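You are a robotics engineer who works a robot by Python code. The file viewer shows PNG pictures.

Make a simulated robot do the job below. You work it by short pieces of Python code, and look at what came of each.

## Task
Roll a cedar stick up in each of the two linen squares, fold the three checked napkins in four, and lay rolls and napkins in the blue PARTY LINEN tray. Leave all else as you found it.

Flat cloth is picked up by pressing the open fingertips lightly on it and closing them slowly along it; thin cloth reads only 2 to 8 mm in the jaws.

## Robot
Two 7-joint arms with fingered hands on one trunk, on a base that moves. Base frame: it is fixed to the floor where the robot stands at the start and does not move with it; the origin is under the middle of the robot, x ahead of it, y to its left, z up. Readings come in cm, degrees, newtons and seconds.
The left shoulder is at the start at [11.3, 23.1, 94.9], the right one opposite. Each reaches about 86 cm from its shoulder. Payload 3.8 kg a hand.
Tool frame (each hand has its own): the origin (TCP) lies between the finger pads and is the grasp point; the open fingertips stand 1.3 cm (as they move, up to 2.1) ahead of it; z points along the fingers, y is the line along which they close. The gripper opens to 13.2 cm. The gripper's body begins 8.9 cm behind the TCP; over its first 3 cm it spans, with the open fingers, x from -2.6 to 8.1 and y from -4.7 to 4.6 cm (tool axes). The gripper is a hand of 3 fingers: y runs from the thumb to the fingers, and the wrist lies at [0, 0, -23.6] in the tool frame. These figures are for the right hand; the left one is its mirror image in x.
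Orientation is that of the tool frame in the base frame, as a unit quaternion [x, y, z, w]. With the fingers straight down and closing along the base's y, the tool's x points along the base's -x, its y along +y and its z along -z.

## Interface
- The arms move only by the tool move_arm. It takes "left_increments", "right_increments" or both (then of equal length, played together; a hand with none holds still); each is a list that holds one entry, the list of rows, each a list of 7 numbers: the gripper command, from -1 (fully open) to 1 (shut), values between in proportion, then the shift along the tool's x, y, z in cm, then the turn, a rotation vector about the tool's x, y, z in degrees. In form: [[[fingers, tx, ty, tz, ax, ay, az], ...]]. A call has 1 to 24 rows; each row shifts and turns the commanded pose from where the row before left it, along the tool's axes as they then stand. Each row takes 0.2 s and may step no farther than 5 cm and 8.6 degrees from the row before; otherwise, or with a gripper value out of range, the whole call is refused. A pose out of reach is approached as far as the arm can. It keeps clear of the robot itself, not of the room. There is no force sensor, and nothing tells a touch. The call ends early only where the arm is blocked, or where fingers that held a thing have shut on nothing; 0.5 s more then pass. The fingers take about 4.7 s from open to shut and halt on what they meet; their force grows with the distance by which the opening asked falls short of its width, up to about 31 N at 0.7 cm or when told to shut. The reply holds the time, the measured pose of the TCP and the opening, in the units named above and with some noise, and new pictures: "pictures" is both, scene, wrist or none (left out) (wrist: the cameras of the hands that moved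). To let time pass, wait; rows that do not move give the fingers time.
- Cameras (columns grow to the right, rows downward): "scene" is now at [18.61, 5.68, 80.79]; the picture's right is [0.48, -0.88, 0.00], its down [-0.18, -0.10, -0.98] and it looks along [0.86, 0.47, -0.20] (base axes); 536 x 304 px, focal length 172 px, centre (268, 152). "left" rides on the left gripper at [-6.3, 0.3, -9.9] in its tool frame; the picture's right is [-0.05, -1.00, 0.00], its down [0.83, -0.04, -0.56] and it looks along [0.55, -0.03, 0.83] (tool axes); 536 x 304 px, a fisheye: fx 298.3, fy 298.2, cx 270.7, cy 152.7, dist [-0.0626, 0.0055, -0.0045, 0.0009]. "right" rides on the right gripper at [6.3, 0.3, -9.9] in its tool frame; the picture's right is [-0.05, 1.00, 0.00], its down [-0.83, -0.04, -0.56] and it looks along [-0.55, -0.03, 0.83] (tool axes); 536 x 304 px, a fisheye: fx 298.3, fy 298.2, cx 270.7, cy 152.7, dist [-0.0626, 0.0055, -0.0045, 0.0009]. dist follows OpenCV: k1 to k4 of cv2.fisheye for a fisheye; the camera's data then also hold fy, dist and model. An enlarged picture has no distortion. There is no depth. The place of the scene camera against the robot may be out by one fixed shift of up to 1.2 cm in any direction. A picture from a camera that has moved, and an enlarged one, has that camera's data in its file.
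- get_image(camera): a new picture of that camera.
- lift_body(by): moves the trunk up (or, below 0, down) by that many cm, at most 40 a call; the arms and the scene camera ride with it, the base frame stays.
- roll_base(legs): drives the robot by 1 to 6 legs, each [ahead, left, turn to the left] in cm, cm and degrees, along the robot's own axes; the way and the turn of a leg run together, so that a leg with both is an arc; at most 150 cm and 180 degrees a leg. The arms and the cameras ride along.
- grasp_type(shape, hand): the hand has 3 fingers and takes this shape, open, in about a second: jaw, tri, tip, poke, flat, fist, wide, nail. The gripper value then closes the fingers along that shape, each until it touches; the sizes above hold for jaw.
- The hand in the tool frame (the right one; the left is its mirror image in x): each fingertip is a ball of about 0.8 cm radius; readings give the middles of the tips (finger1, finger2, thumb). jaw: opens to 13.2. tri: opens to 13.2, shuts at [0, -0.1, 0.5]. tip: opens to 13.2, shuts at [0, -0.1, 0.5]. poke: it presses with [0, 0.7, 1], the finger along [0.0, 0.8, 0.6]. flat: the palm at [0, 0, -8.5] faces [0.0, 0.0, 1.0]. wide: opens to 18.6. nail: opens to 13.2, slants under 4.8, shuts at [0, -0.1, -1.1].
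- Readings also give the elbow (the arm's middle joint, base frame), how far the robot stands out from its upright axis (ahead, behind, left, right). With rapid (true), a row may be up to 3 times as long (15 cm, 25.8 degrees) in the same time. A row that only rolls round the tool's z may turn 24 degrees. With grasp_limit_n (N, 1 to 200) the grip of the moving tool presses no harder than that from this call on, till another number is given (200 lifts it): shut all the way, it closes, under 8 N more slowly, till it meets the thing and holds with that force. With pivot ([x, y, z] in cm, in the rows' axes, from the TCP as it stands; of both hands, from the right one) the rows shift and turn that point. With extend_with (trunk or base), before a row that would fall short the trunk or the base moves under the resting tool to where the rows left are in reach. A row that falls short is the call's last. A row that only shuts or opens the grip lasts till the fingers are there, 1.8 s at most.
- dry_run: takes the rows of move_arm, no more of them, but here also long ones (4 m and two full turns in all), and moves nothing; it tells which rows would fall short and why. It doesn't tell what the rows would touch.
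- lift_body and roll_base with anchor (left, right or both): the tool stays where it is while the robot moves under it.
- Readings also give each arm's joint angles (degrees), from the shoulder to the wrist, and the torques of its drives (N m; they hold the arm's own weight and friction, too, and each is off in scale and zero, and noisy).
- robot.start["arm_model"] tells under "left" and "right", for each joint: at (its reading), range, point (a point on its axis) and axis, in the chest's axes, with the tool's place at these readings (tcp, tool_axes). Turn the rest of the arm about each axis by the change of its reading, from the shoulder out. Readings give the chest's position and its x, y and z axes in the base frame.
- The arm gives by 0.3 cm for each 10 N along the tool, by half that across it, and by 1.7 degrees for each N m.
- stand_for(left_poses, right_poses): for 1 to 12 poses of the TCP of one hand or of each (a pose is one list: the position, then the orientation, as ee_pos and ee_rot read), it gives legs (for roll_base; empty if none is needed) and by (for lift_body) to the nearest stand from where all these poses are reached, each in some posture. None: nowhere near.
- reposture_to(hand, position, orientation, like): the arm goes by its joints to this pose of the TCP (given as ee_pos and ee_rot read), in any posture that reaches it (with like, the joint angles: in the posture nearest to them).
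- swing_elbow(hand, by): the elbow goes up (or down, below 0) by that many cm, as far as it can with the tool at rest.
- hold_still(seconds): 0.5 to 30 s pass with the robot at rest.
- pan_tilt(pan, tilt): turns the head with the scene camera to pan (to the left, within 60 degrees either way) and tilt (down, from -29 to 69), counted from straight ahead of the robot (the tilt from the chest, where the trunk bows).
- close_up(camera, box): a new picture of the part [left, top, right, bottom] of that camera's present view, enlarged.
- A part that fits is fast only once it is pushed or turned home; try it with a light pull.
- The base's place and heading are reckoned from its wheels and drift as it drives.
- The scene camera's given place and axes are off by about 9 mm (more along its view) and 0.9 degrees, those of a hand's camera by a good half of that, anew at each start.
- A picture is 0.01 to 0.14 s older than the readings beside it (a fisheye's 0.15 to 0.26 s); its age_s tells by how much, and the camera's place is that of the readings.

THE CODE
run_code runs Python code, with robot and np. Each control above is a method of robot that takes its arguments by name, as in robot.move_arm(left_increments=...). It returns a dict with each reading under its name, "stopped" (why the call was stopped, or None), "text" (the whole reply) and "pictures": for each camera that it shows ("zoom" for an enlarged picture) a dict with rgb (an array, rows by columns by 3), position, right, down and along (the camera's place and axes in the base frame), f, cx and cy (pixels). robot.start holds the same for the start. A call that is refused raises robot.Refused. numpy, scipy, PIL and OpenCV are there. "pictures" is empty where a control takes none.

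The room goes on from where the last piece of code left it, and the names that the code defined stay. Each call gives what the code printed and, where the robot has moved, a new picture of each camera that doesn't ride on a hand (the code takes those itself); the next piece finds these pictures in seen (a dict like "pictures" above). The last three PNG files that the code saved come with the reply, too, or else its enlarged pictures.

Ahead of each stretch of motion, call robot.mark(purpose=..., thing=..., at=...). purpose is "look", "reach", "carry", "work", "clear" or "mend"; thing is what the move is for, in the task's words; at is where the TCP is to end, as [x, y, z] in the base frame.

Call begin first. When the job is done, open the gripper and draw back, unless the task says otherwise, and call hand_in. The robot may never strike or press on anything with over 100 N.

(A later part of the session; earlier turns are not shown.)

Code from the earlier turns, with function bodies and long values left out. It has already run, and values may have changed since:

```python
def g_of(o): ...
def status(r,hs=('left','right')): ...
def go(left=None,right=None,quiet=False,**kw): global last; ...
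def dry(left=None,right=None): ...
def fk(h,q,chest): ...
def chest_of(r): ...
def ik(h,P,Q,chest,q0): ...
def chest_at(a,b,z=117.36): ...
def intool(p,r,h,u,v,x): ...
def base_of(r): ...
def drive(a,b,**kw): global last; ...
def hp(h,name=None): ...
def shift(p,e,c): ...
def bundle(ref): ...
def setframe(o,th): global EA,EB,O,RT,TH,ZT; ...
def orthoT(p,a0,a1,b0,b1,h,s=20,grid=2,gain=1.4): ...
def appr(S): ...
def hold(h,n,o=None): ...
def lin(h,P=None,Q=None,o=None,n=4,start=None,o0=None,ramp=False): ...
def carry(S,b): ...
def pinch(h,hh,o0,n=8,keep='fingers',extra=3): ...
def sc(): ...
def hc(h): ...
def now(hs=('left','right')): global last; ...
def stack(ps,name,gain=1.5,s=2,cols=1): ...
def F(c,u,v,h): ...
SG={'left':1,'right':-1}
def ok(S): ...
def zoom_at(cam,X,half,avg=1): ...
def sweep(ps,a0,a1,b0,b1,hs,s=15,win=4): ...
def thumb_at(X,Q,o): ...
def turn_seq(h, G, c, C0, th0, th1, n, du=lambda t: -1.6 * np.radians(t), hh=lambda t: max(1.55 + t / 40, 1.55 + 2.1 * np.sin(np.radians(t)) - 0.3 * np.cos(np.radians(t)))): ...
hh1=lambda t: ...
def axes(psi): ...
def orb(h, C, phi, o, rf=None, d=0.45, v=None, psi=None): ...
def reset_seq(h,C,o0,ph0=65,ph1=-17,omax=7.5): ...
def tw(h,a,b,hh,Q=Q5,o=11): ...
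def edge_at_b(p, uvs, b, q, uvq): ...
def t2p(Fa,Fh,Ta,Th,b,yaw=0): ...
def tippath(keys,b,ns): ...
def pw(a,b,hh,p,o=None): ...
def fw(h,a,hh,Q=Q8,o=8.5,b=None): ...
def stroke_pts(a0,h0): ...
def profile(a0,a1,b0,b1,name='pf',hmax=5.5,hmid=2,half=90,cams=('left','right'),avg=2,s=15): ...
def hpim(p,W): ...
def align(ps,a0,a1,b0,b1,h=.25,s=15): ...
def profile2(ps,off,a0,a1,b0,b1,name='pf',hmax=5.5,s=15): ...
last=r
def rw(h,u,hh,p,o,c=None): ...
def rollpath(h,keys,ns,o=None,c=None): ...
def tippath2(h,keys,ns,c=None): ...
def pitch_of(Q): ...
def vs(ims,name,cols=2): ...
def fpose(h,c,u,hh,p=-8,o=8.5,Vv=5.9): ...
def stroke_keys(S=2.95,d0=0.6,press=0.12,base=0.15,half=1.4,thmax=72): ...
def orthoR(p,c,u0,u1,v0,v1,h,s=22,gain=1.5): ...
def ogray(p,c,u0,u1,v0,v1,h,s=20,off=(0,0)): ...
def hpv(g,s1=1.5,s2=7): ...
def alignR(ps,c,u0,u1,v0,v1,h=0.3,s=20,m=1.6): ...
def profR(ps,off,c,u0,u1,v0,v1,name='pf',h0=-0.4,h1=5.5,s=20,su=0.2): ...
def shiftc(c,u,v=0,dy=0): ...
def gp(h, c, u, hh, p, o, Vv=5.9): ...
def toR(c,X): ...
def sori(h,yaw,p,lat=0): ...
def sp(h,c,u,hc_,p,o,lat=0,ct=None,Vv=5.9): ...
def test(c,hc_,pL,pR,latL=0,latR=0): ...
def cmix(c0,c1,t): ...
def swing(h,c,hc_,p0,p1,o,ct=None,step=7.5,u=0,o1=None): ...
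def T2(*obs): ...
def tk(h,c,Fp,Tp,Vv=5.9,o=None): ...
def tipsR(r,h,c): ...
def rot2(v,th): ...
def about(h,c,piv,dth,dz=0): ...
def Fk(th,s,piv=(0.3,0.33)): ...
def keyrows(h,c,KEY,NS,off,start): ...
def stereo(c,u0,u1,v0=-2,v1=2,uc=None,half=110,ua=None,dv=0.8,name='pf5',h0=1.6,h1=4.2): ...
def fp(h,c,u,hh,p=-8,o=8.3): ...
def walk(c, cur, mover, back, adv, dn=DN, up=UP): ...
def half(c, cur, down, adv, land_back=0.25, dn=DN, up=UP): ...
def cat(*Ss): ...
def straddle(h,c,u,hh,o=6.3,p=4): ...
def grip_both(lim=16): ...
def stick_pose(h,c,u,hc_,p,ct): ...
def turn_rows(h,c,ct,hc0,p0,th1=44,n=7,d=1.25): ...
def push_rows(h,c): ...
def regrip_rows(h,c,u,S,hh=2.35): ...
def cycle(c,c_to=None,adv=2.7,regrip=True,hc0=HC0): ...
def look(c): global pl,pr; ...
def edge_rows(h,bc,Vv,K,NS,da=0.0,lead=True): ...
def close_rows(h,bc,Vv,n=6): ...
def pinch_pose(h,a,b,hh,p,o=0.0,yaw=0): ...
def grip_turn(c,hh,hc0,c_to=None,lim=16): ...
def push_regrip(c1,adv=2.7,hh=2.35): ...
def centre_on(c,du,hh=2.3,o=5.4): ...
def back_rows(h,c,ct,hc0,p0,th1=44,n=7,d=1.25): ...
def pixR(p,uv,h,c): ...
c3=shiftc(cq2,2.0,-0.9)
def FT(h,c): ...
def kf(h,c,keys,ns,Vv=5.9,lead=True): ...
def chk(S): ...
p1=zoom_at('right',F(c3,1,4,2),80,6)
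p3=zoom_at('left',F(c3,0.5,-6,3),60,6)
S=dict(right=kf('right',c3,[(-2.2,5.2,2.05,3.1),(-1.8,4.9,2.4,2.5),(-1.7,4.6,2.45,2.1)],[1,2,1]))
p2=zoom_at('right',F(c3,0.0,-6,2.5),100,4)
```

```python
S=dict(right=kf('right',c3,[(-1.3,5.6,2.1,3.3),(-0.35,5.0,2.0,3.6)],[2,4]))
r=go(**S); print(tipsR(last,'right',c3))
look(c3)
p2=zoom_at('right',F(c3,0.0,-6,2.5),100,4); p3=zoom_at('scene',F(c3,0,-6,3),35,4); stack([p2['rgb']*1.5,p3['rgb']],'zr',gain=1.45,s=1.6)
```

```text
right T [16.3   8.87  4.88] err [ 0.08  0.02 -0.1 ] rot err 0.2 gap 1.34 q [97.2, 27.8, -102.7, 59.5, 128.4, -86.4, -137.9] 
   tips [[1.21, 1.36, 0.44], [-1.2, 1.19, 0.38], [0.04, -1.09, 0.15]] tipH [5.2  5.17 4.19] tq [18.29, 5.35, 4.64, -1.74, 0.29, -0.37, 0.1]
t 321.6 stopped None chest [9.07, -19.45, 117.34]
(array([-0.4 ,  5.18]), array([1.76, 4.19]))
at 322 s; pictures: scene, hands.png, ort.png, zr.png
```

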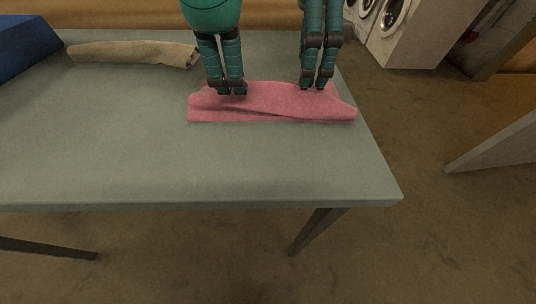

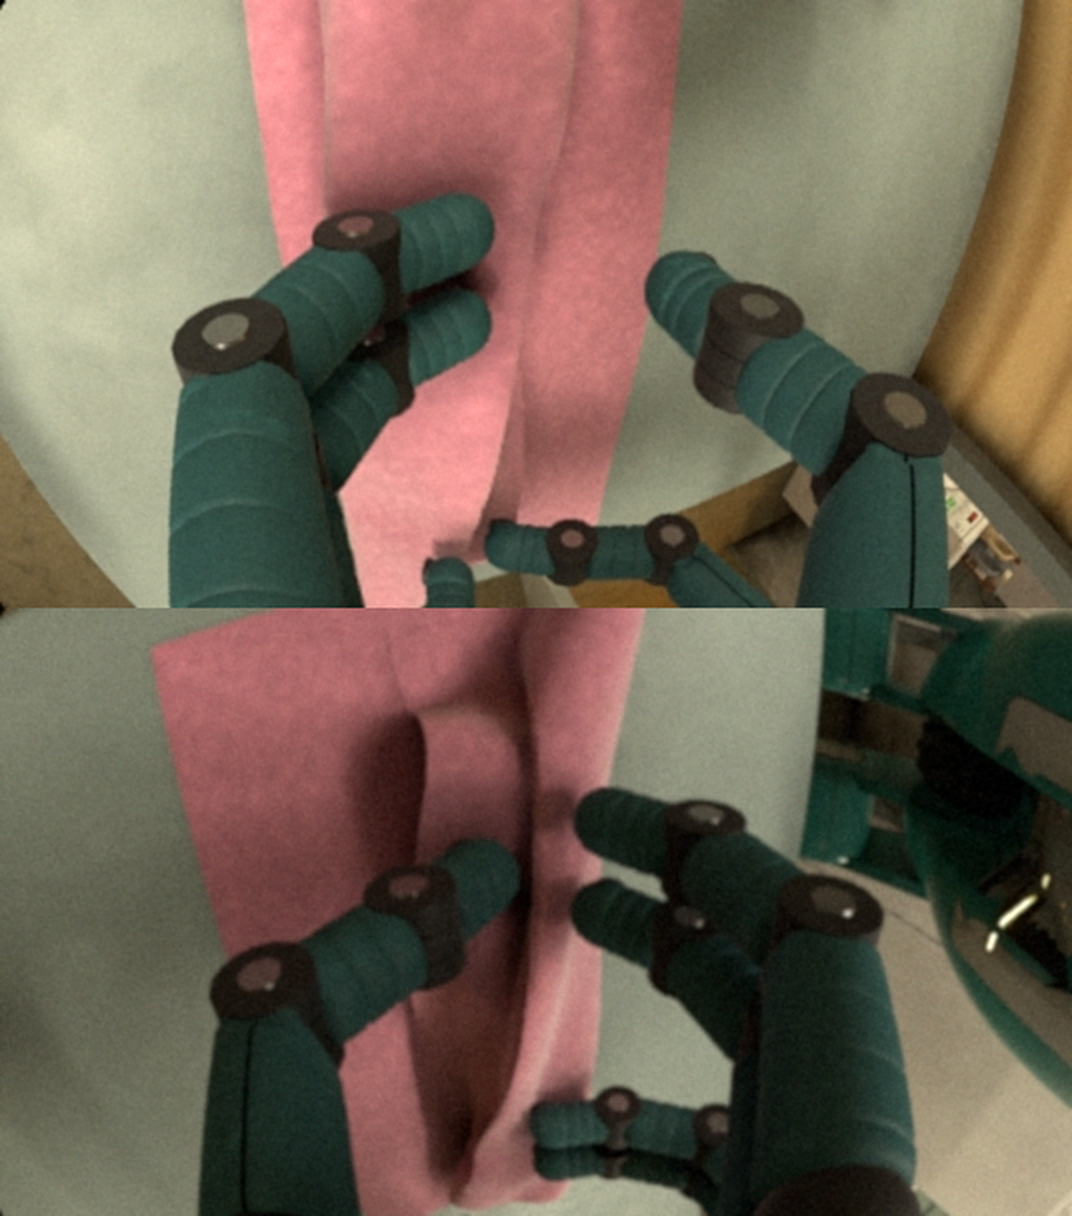

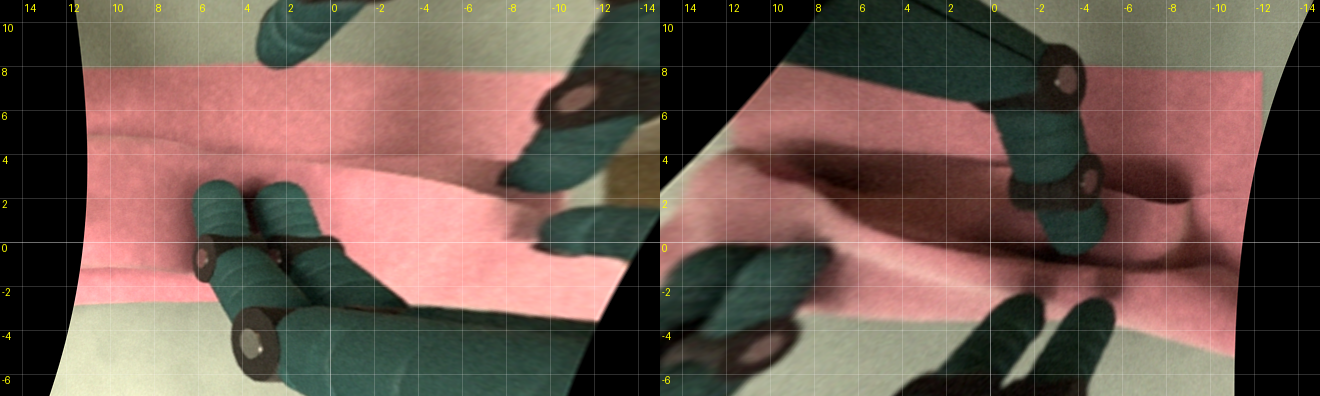

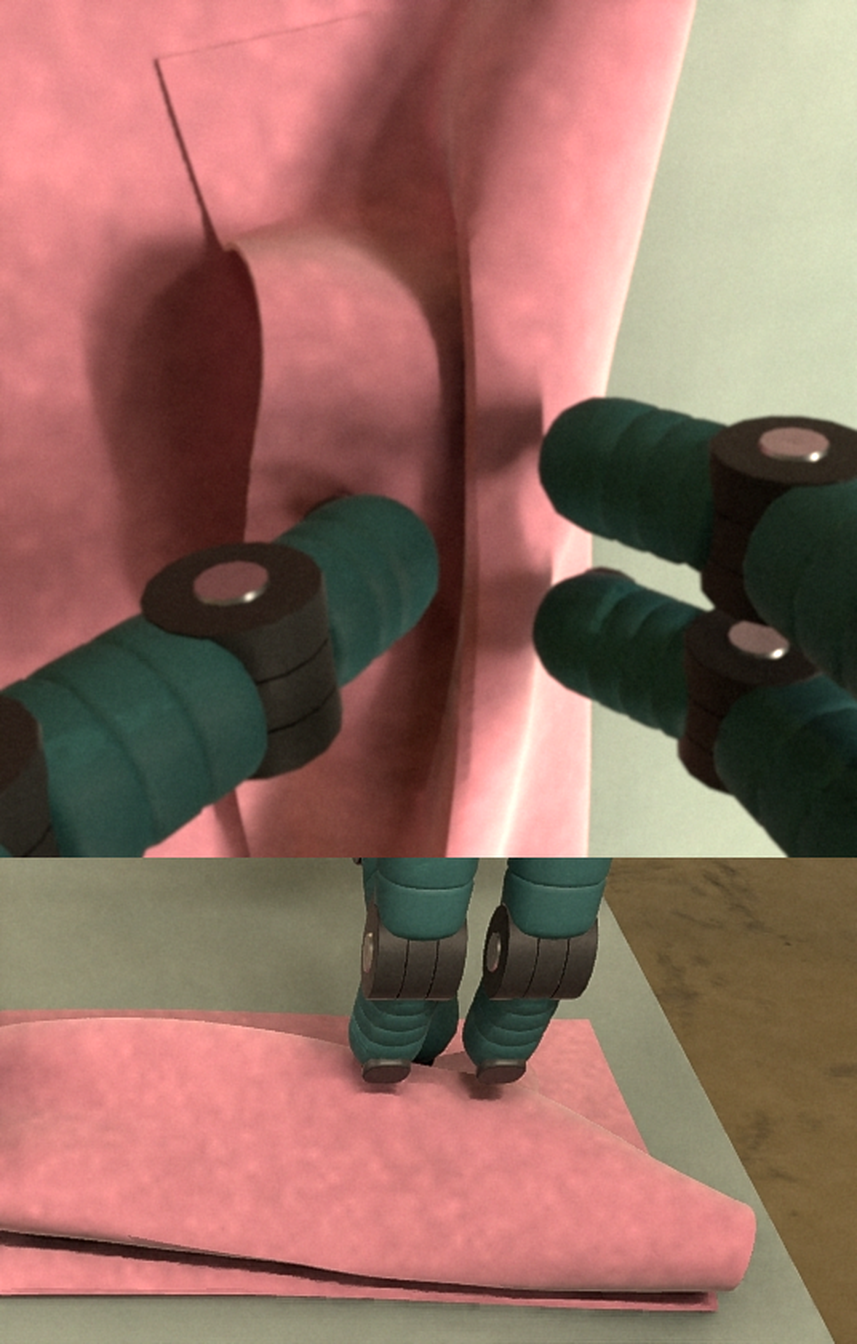

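```python
S=dict(right=kf('right',c3,[(0.9,4.7,2.5,4.0),(0.8,3.85,2.5,3.66),(0.8,3.8,2.5,3.62)],[4,3,1]))
r=go(**S); print(tipsR(last,'right',c3))
look(c3)
p2=zoom_at('right',F(c3,0.0,-6,2.5),100,4); p3=zoom_at('scene',F(c3,0,-6,3),35,4); stack([p2['rgb']*1.5,p3['rgb']],'zr',gain=1.45,s=1.6)
```

```text
right T [16.88  8.76  4.4 ] err [ 0.03 -0.09 -0.06] rot err 0.2 gap 0.0 q [105.5, 38.5, -108.6, 91.1, 107.8, -59.6, -114.7] 
   tips [[1.24, 0.39, 0.57], [-1.14, 0.21, 0.63], [-0.02, -0.2, 0.39]] tipH [3.87 3.8  3.99] tq [16.91, 4.95, 4.84, -1.86, -0.02, 0.03, 0.08]
t 323.4 stopped None chest [9.09, -19.46, 117.32]
(array([1.12, 3.83]), array([1.64, 3.99]))
at 325 s; pictures: scene, hands.png, ort.png, zr.png
```

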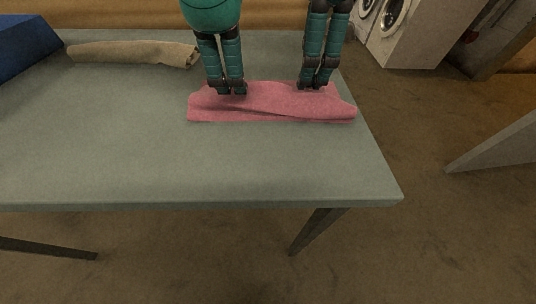

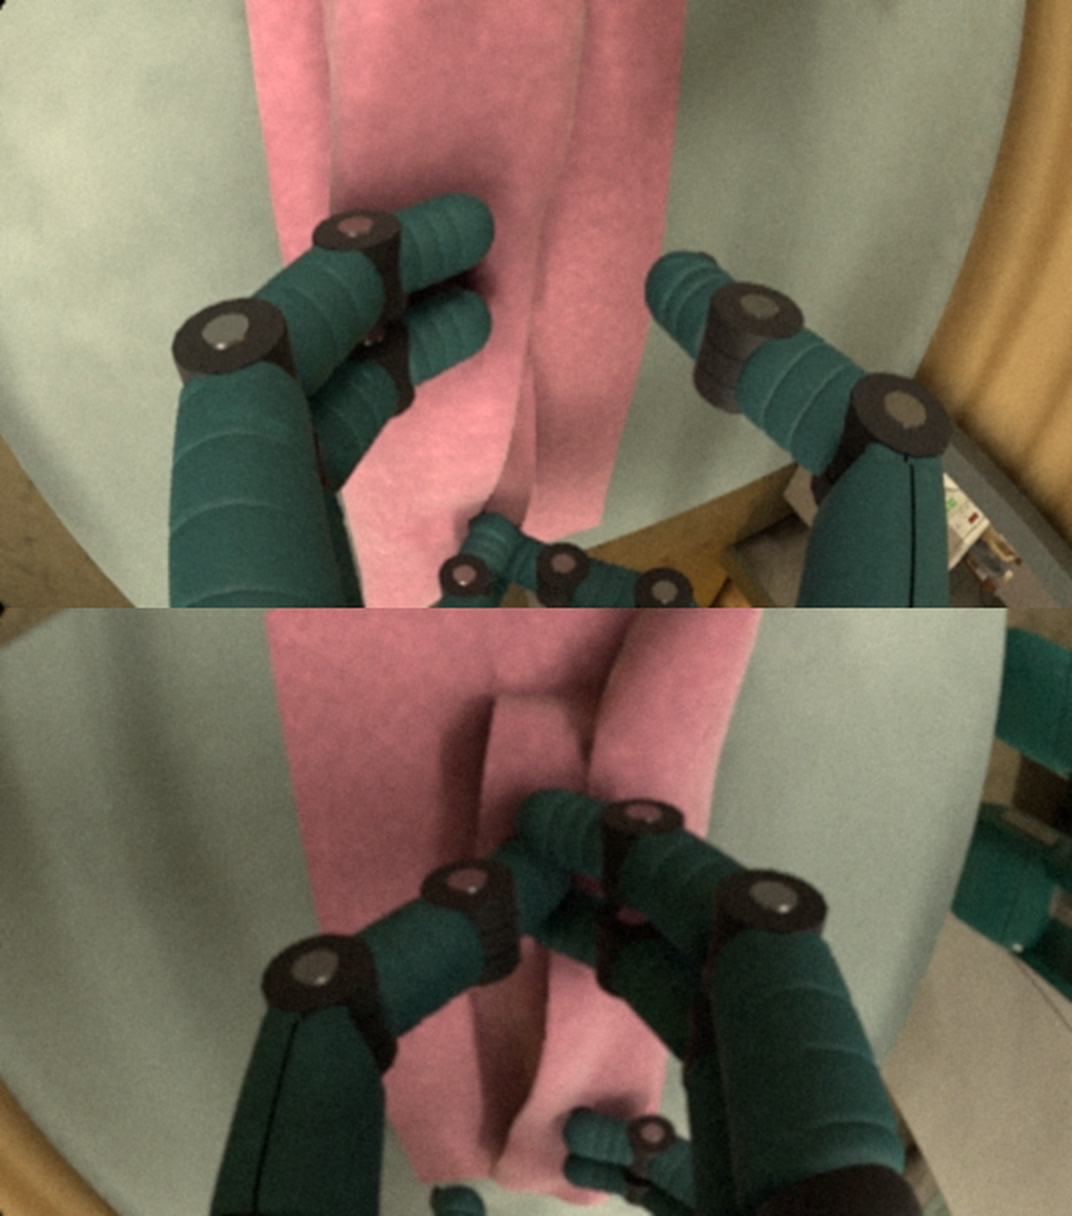

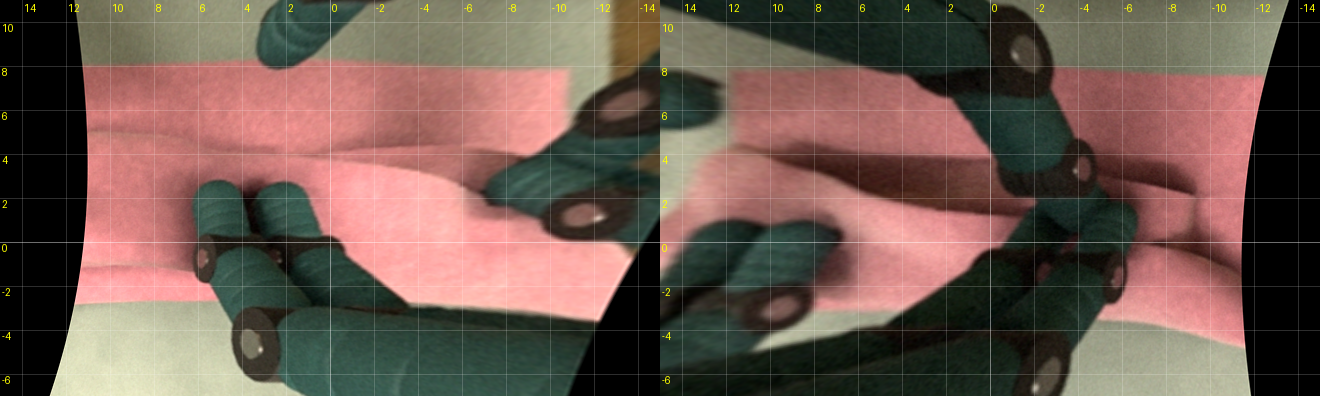

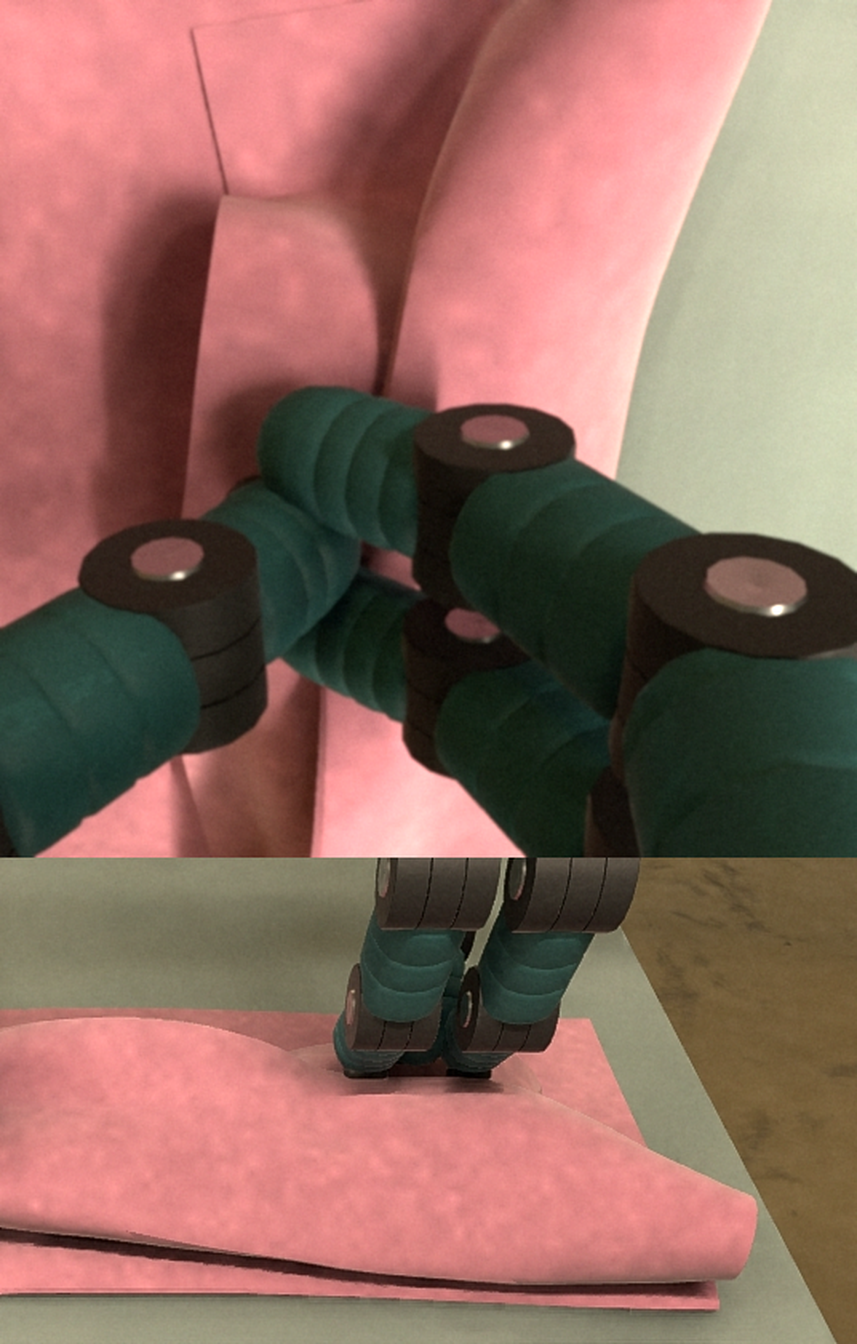

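```python
rows=kf('right',c3,[(0.0,3.85,2.0,3.55),(-1.3,3.6,2.0,3.5),(-2.6,3.3,2.0,3.5)],[3,3,3])
r=go(right=rows); print(tipsR(last,'right',c3))
look(c3)
p2=zoom_at('right',F(c3,0.0,-6,2.5),100,4); p3=zoom_at('scene',F(c3,0,-6,3),35,4); stack([p2['rgb']*1.5,p3['rgb']],'zr',gain=1.45,s=1.6)
```

```text
right T [14.81  8.78  4.02] err [-0.02 -0.07 -0.13] rot err 0.2 gap 3.14 q [110.0, 39.7, -114.0, 104.0, 94.5, -51.3, -97.8] 
   tips [[1.19, 2.21, 0.48], [-1.21, 2.28, 0.45], [0.0, -2.35, 0.34]] tipH [3.45 3.48 3.77] tq [16.0, 4.75, 4.95, -1.64, -0.04, 0.06, 0.06]
t 329.6 stopped None chest [9.11, -19.44, 117.3]
(array([-2.81,  3.47]), array([1.77, 3.77]))
at 330 s; pictures: scene, hands.png, ort.png, zr.png
```

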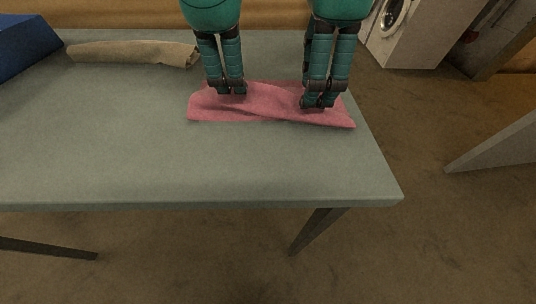

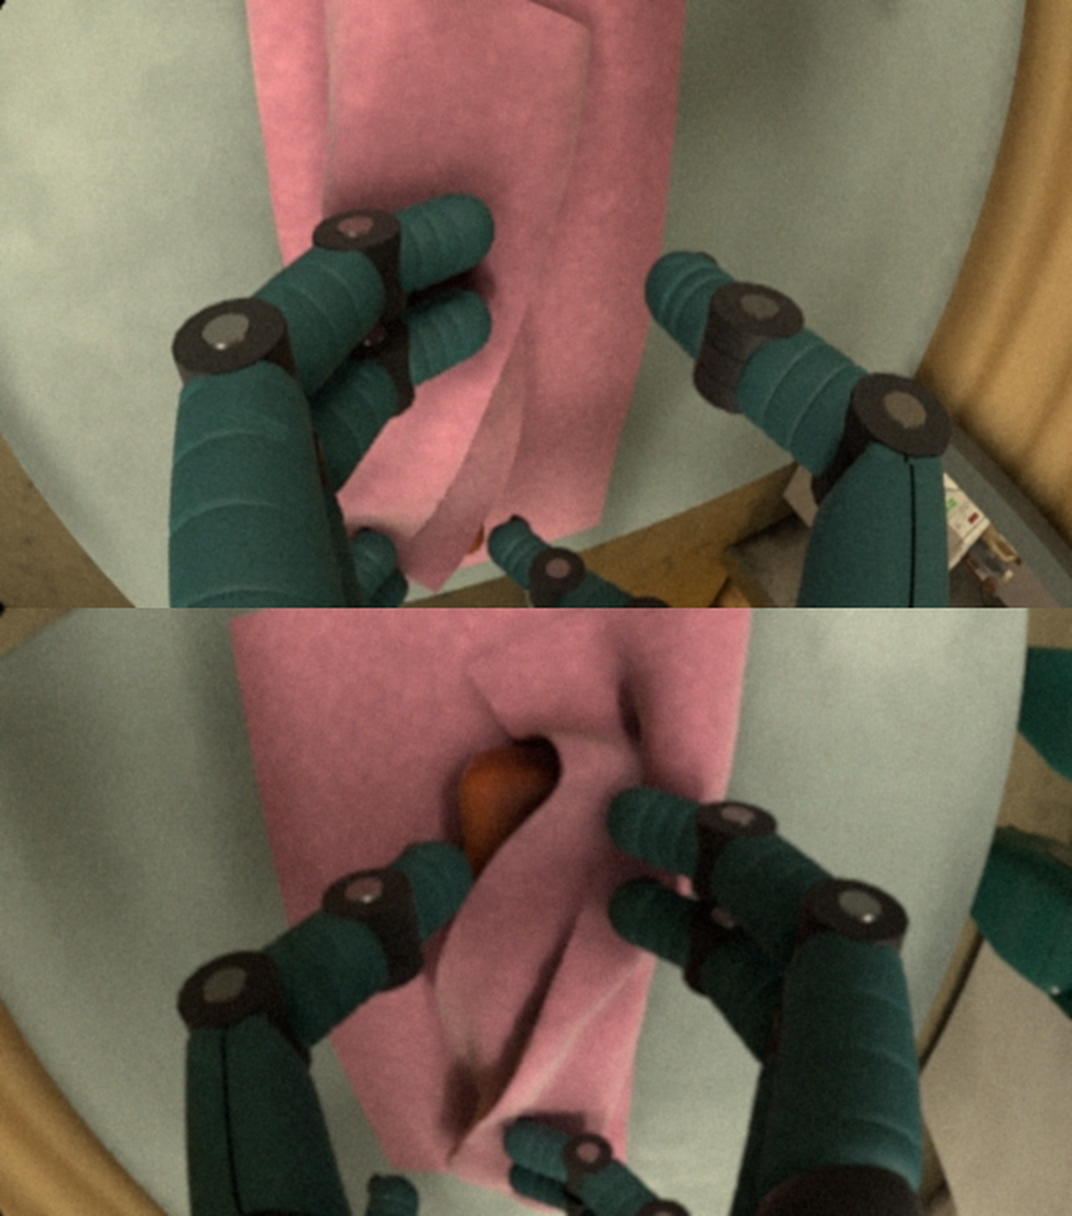

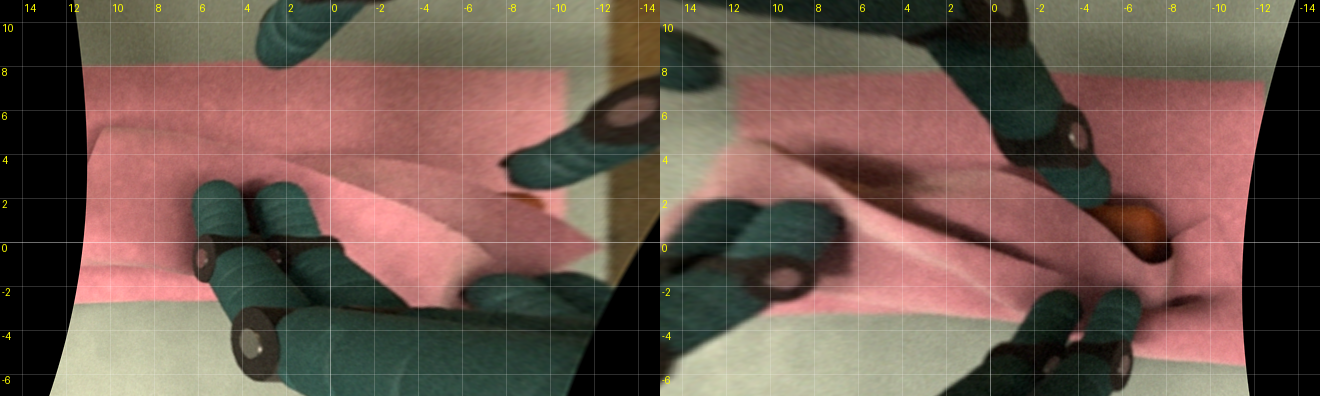

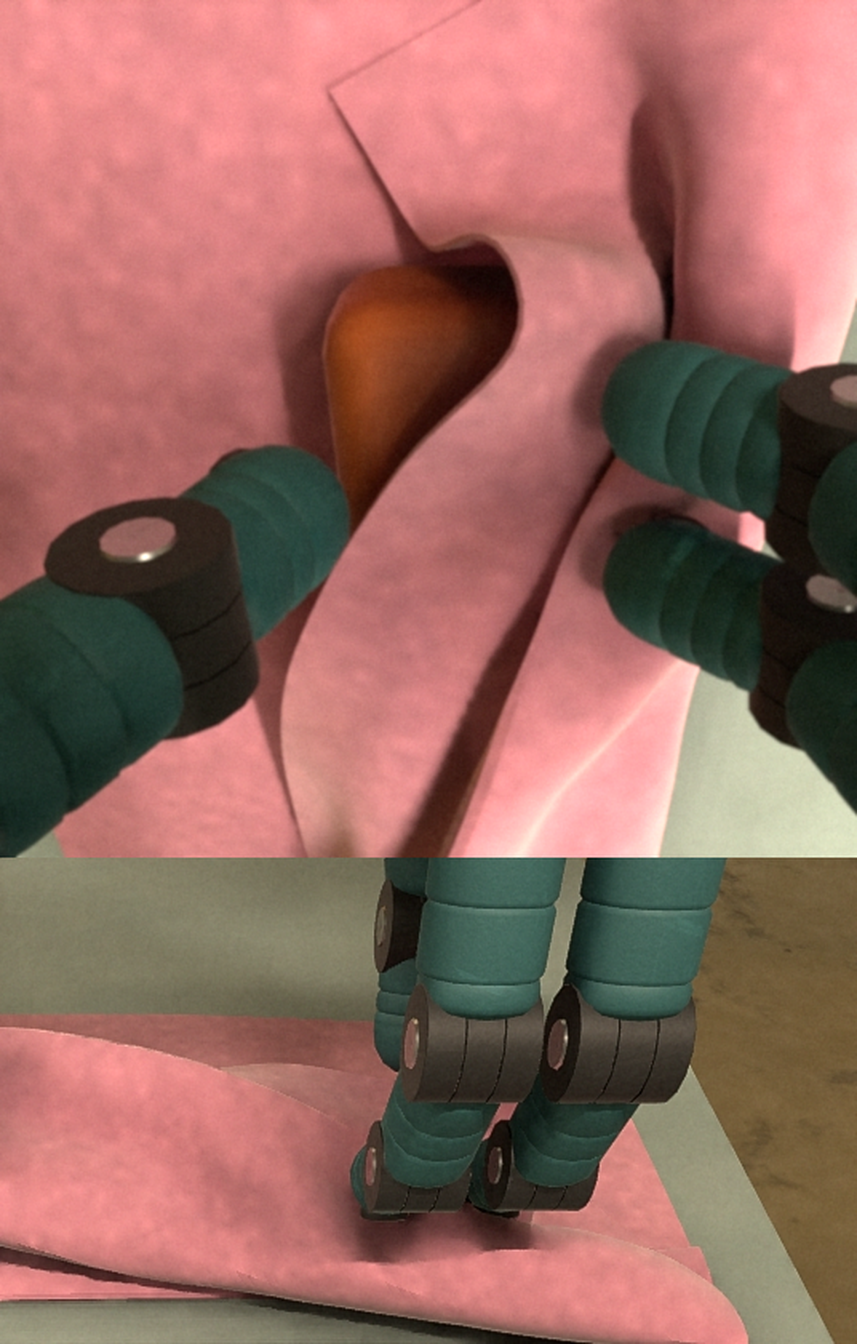

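```python
p1=zoom_at('right',F(c3,2,5,2),60,6); p3=zoom_at('left',F(c3,2.5,5,2),100,6)
stack([p1['rgb']*1.4,p3['rgb']],'zr',gain=1.5,s=1.6)
print(toR(c3,p1['position']),toR(c3,p3['position']))
```

```text
[ -1.26 -12.59  14.87] [-1.74 12.19 13.99]
at 330 s; pictures: zr.png
```

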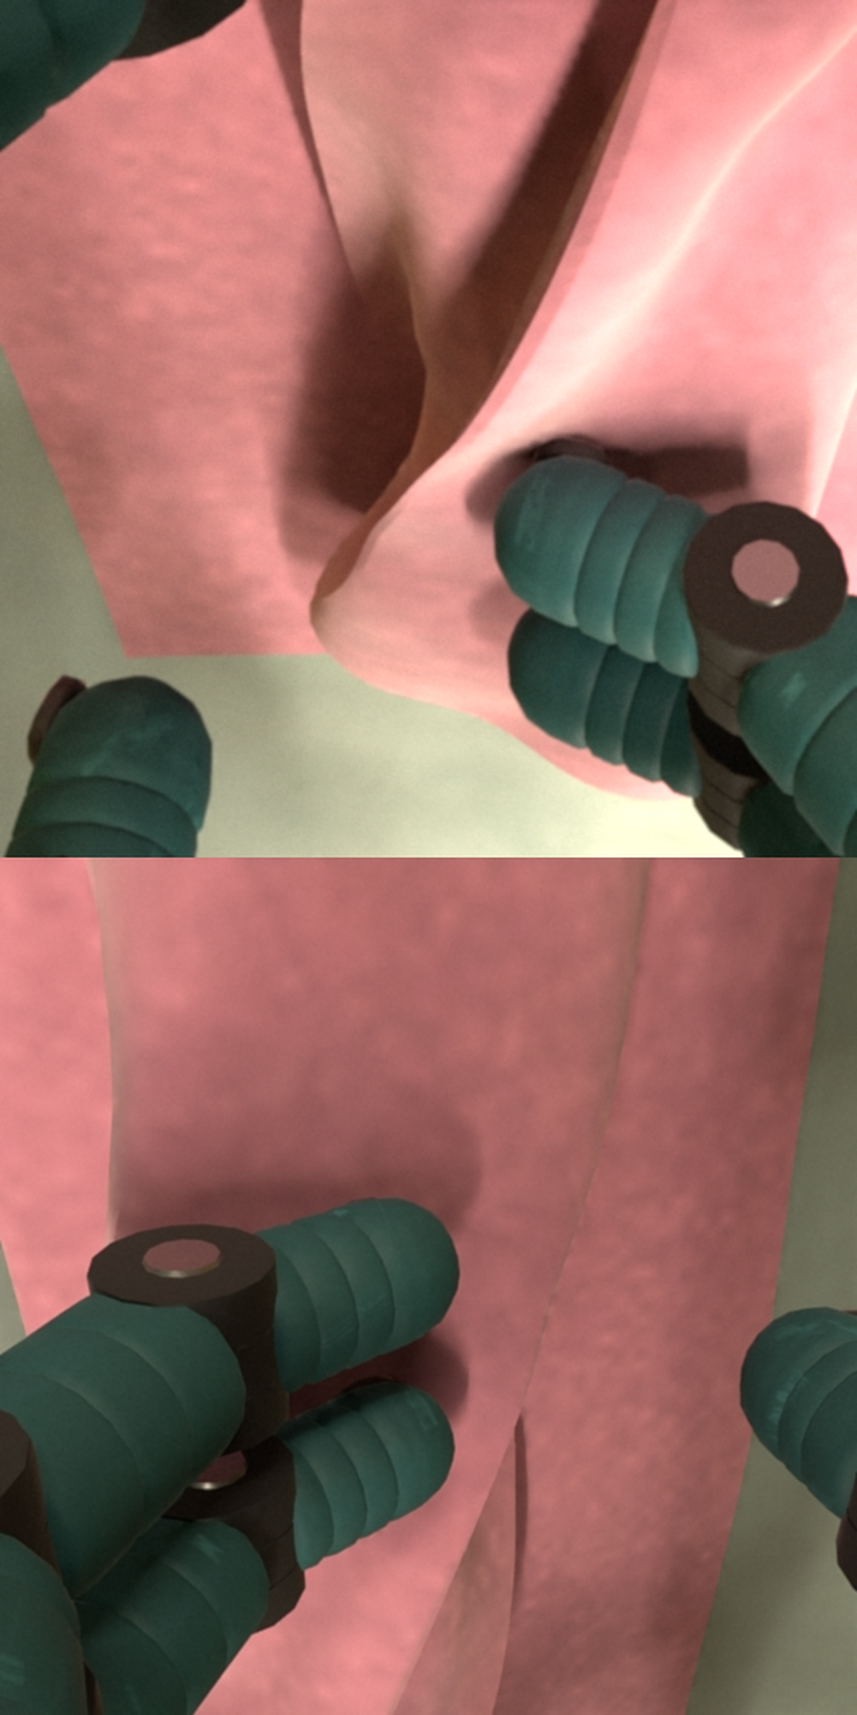

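```python
def shut_small(rows,th=1.0): return [(P,Q,0.0 if o<th else o) for P,Q,o in rows]
S=dict(left=shut_small(kf('left',c3,[(0.9,3.9,5.6,3.6),(0.9,3.9,4.9,1.9),(0.85,3.9,3.5,2.0),(0.8,3.95,2.9,3.1),(0.8,4.2,2.45,4.1),(0.8,4.25,2.45,4.2)],[5,4,3,3,3,1])),
       right=shut_small(kf('right',c3,[(-2.56,3.19,2.0,3.5),(-2.56,3.1,1.0,3.45),(-2.55,3.2,-0.4,3.5),(-2.55,3.45,-0.9,3.7),(-2.55,3.5,-0.9,3.75)],[10,3,3,2,1])))
if chk(S):
    robot.mark(purpose='mend',thing='pink linen square',at=S['right'][-1][0].tolist())
    r=go(**S,grasp_limit_n=12)
    for h in SG: print(h,tipsR(last,h,c3))
    look(c3)
```

```text
left 19 max step 0.29 7.07
right 19 max step 0.26 0.86
left T [17.23 20.61  4.74] err [ 0.19 -0.04  0.05] rot err 0.2 gap 0.0 q [99.5, 36.8, -97.9, 91.9, 95.8, -66.0, -106.7] 
   tips [[-1.24, 0.48, 0.6], [1.2, 0.43, 0.68], [0.02, -0.61, 0.57]] tipH [4.15 4.08 4.15] tq [16.82, 3.08, 5.95, -0.01, 0.06, -0.25, 0.03]
right T [13.38  8.82  4.25] err [ 0.02 -0.03 -0.12] rot err 0.3 gap 0.22 q [112.9, 39.3, -117.2, 112.1, 82.3, -48.6, -83.2] 
   tips [[1.26, -0.25, 0.33], [-1.15, -0.27, 0.31], [-0.04, -1.19, 0.19]] tipH [3.96 3.98 4.24] tq [15.23, 4.53, 4.76, -1.29, -0.09, -0.02, 0.06]
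t 333.9 stopped None chest [9.04, -19.47, 117.37]
left (array([1.36, 4.11]), array([2.43, 4.15]))
right (array([-1.72,  3.97]), array([-0.82,  4.24]))
at 334 s; pictures: scene, hands.png, ort.png
```

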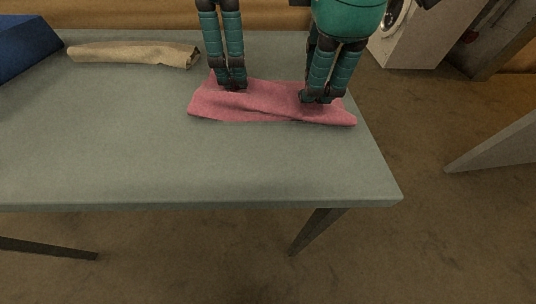

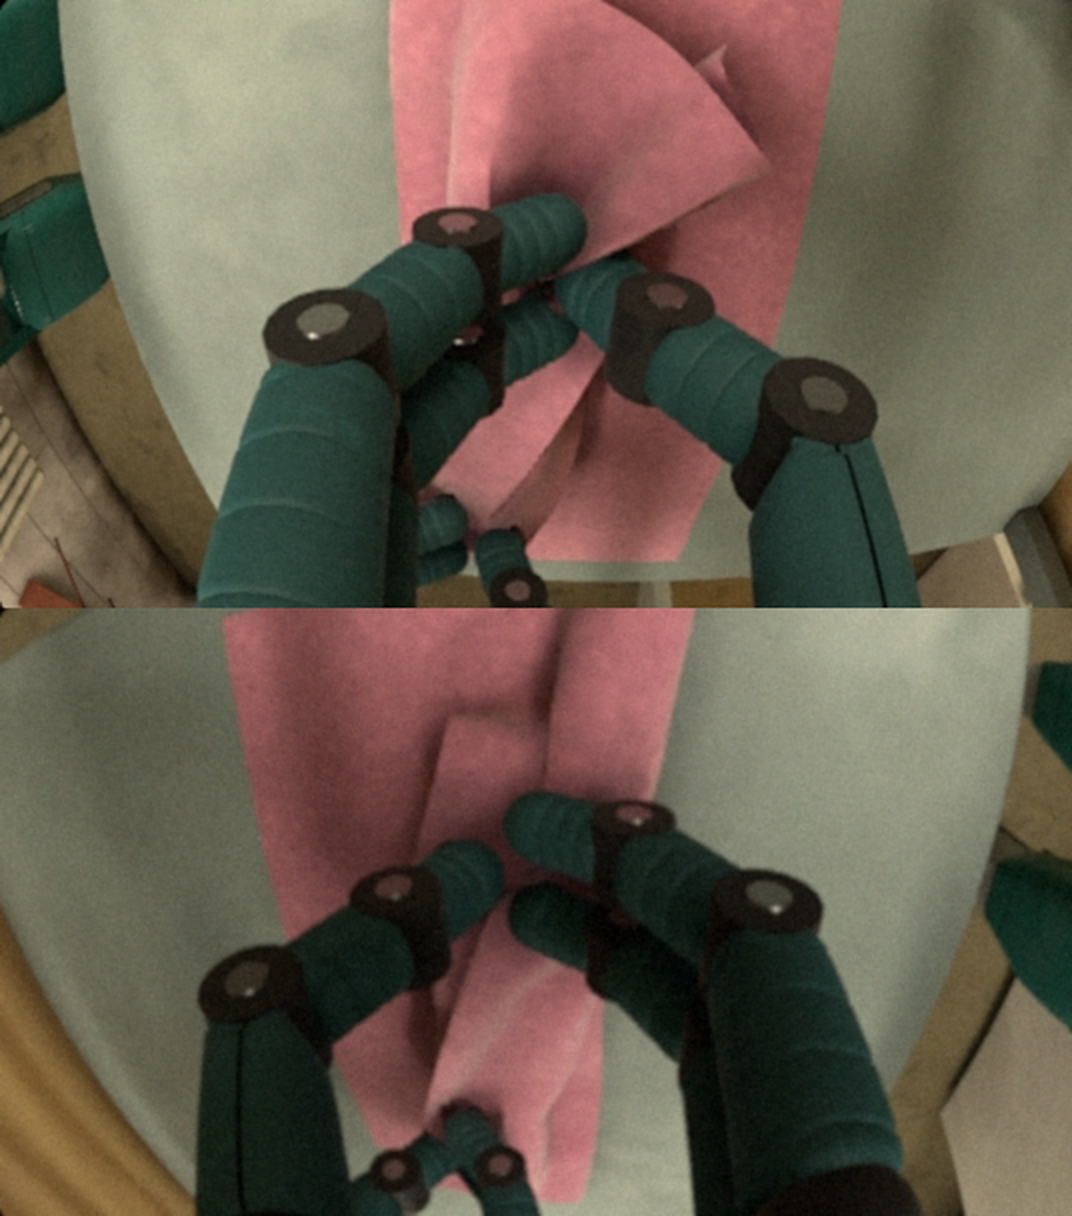

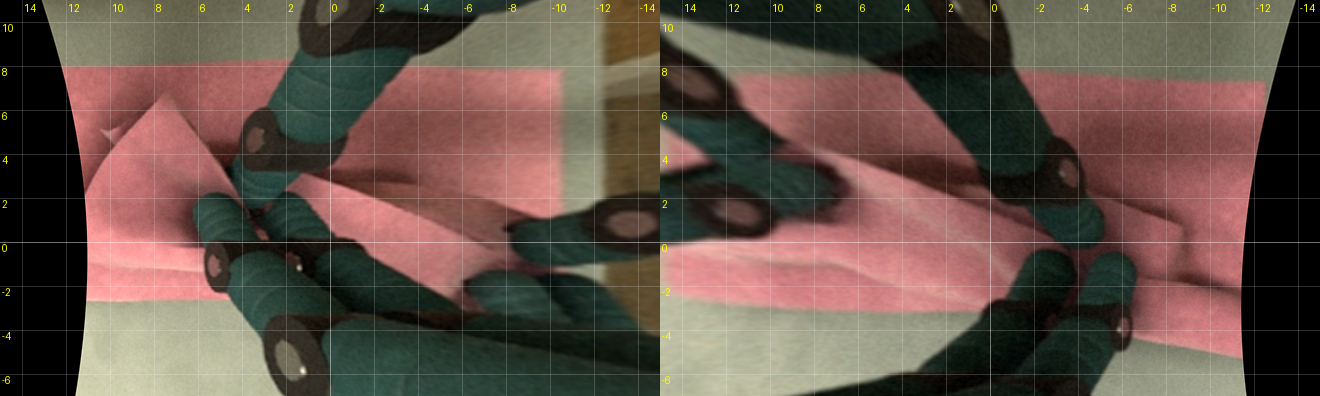

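```python
rows=kf('right',c3,[(-3.2,4.6,-0.6,4.6),(-6.3,3.6,-0.9,4.4),(-6.3,2.0,-1.25,3.55),(-5.3,1.95,-2.3,2.9),(-4.6,2.1,-3.0,2.6),(-4.6,2.15,-3.0,2.6)],[3,5,3,4,3,1])
rows=[(P,Q,max(o,1.3)) for P,Q,o in rows[:8]]+shut_small(rows[8:])
S=dict(right=rows)
if chk(S):
    r=go(**S)
    for h in SG: print(h,tipsR(last,h,c3))
    look(c3)
```

```text
right 19 max step 0.54 5.45
right T [11.25  8.85  3.39] err [ 0.03 -0.    0.28] rot err 0.8 gap 0.86 q [113.5, 36.9, -120.3, 121.1, 62.7, -51.0, -61.5] 
   tips [[1.08, 0.2, 0.5], [-1.16, 0.02, 0.53], [-0.04, -2.45, 0.41]] tipH [2.85 2.88 3.69] tq [11.31, 2.83, 2.72, -0.78, 0.05, 0.6, 0.01]
t 338.2 stopped None chest [8.98, -19.48, 117.36]
left (array([1.27, 4.08]), array([2.34, 4.12]))
right (array([-4.11,  2.87]), array([-1.68,  3.69]))
at 338 s; pictures: scene, hands.png, ort.png
```

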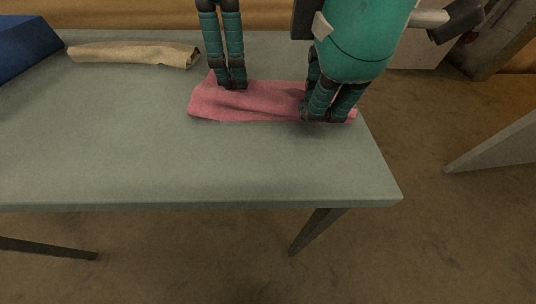

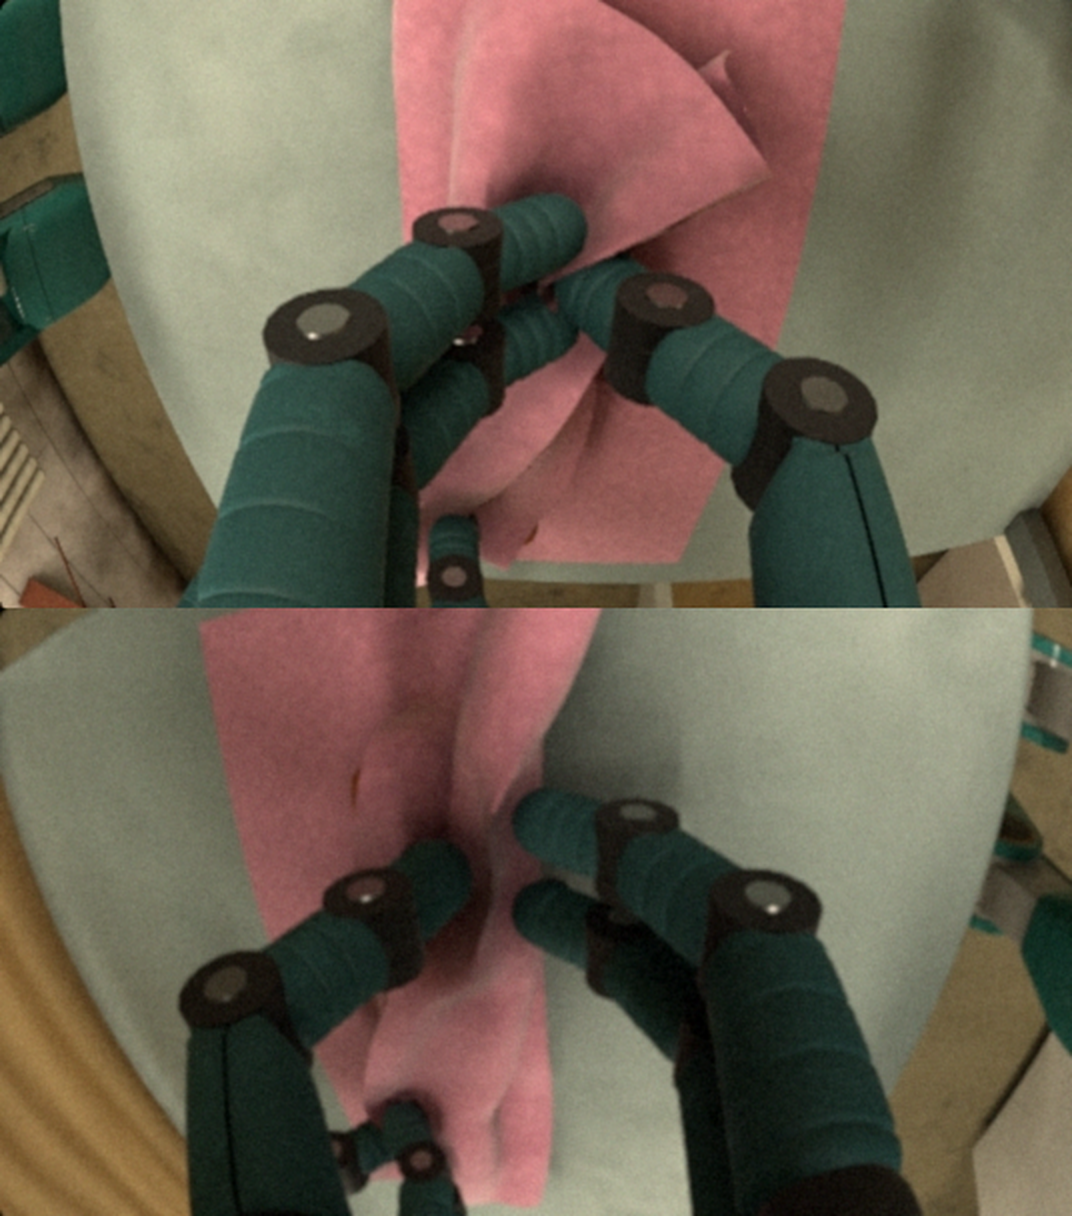

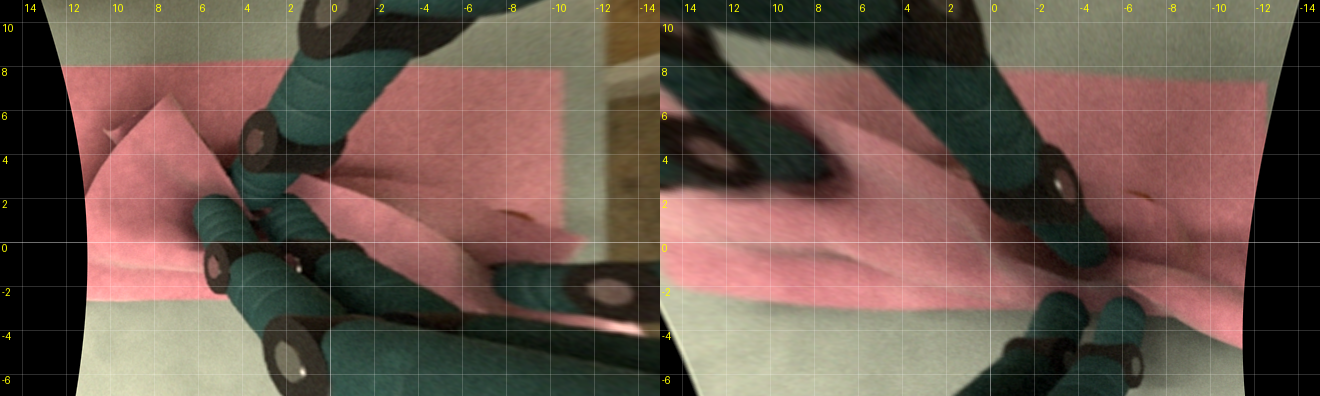

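```python
p1=zoom_at('right',F(c3,-2,-6,2.5),100,6); p3=zoom_at('left',F(c3,-2,-6,3),50,6)
stack([p1['rgb']*1.7,p3['rgb']],'zr',gain=1.5,s=1.6)
p3=zoom_at('scene',F(c3,-2,0,3),50,4); stack([p3],'s1',gain=1.4,s=2)
```

```text
at 339 s; pictures: zr.png, s1.png
```

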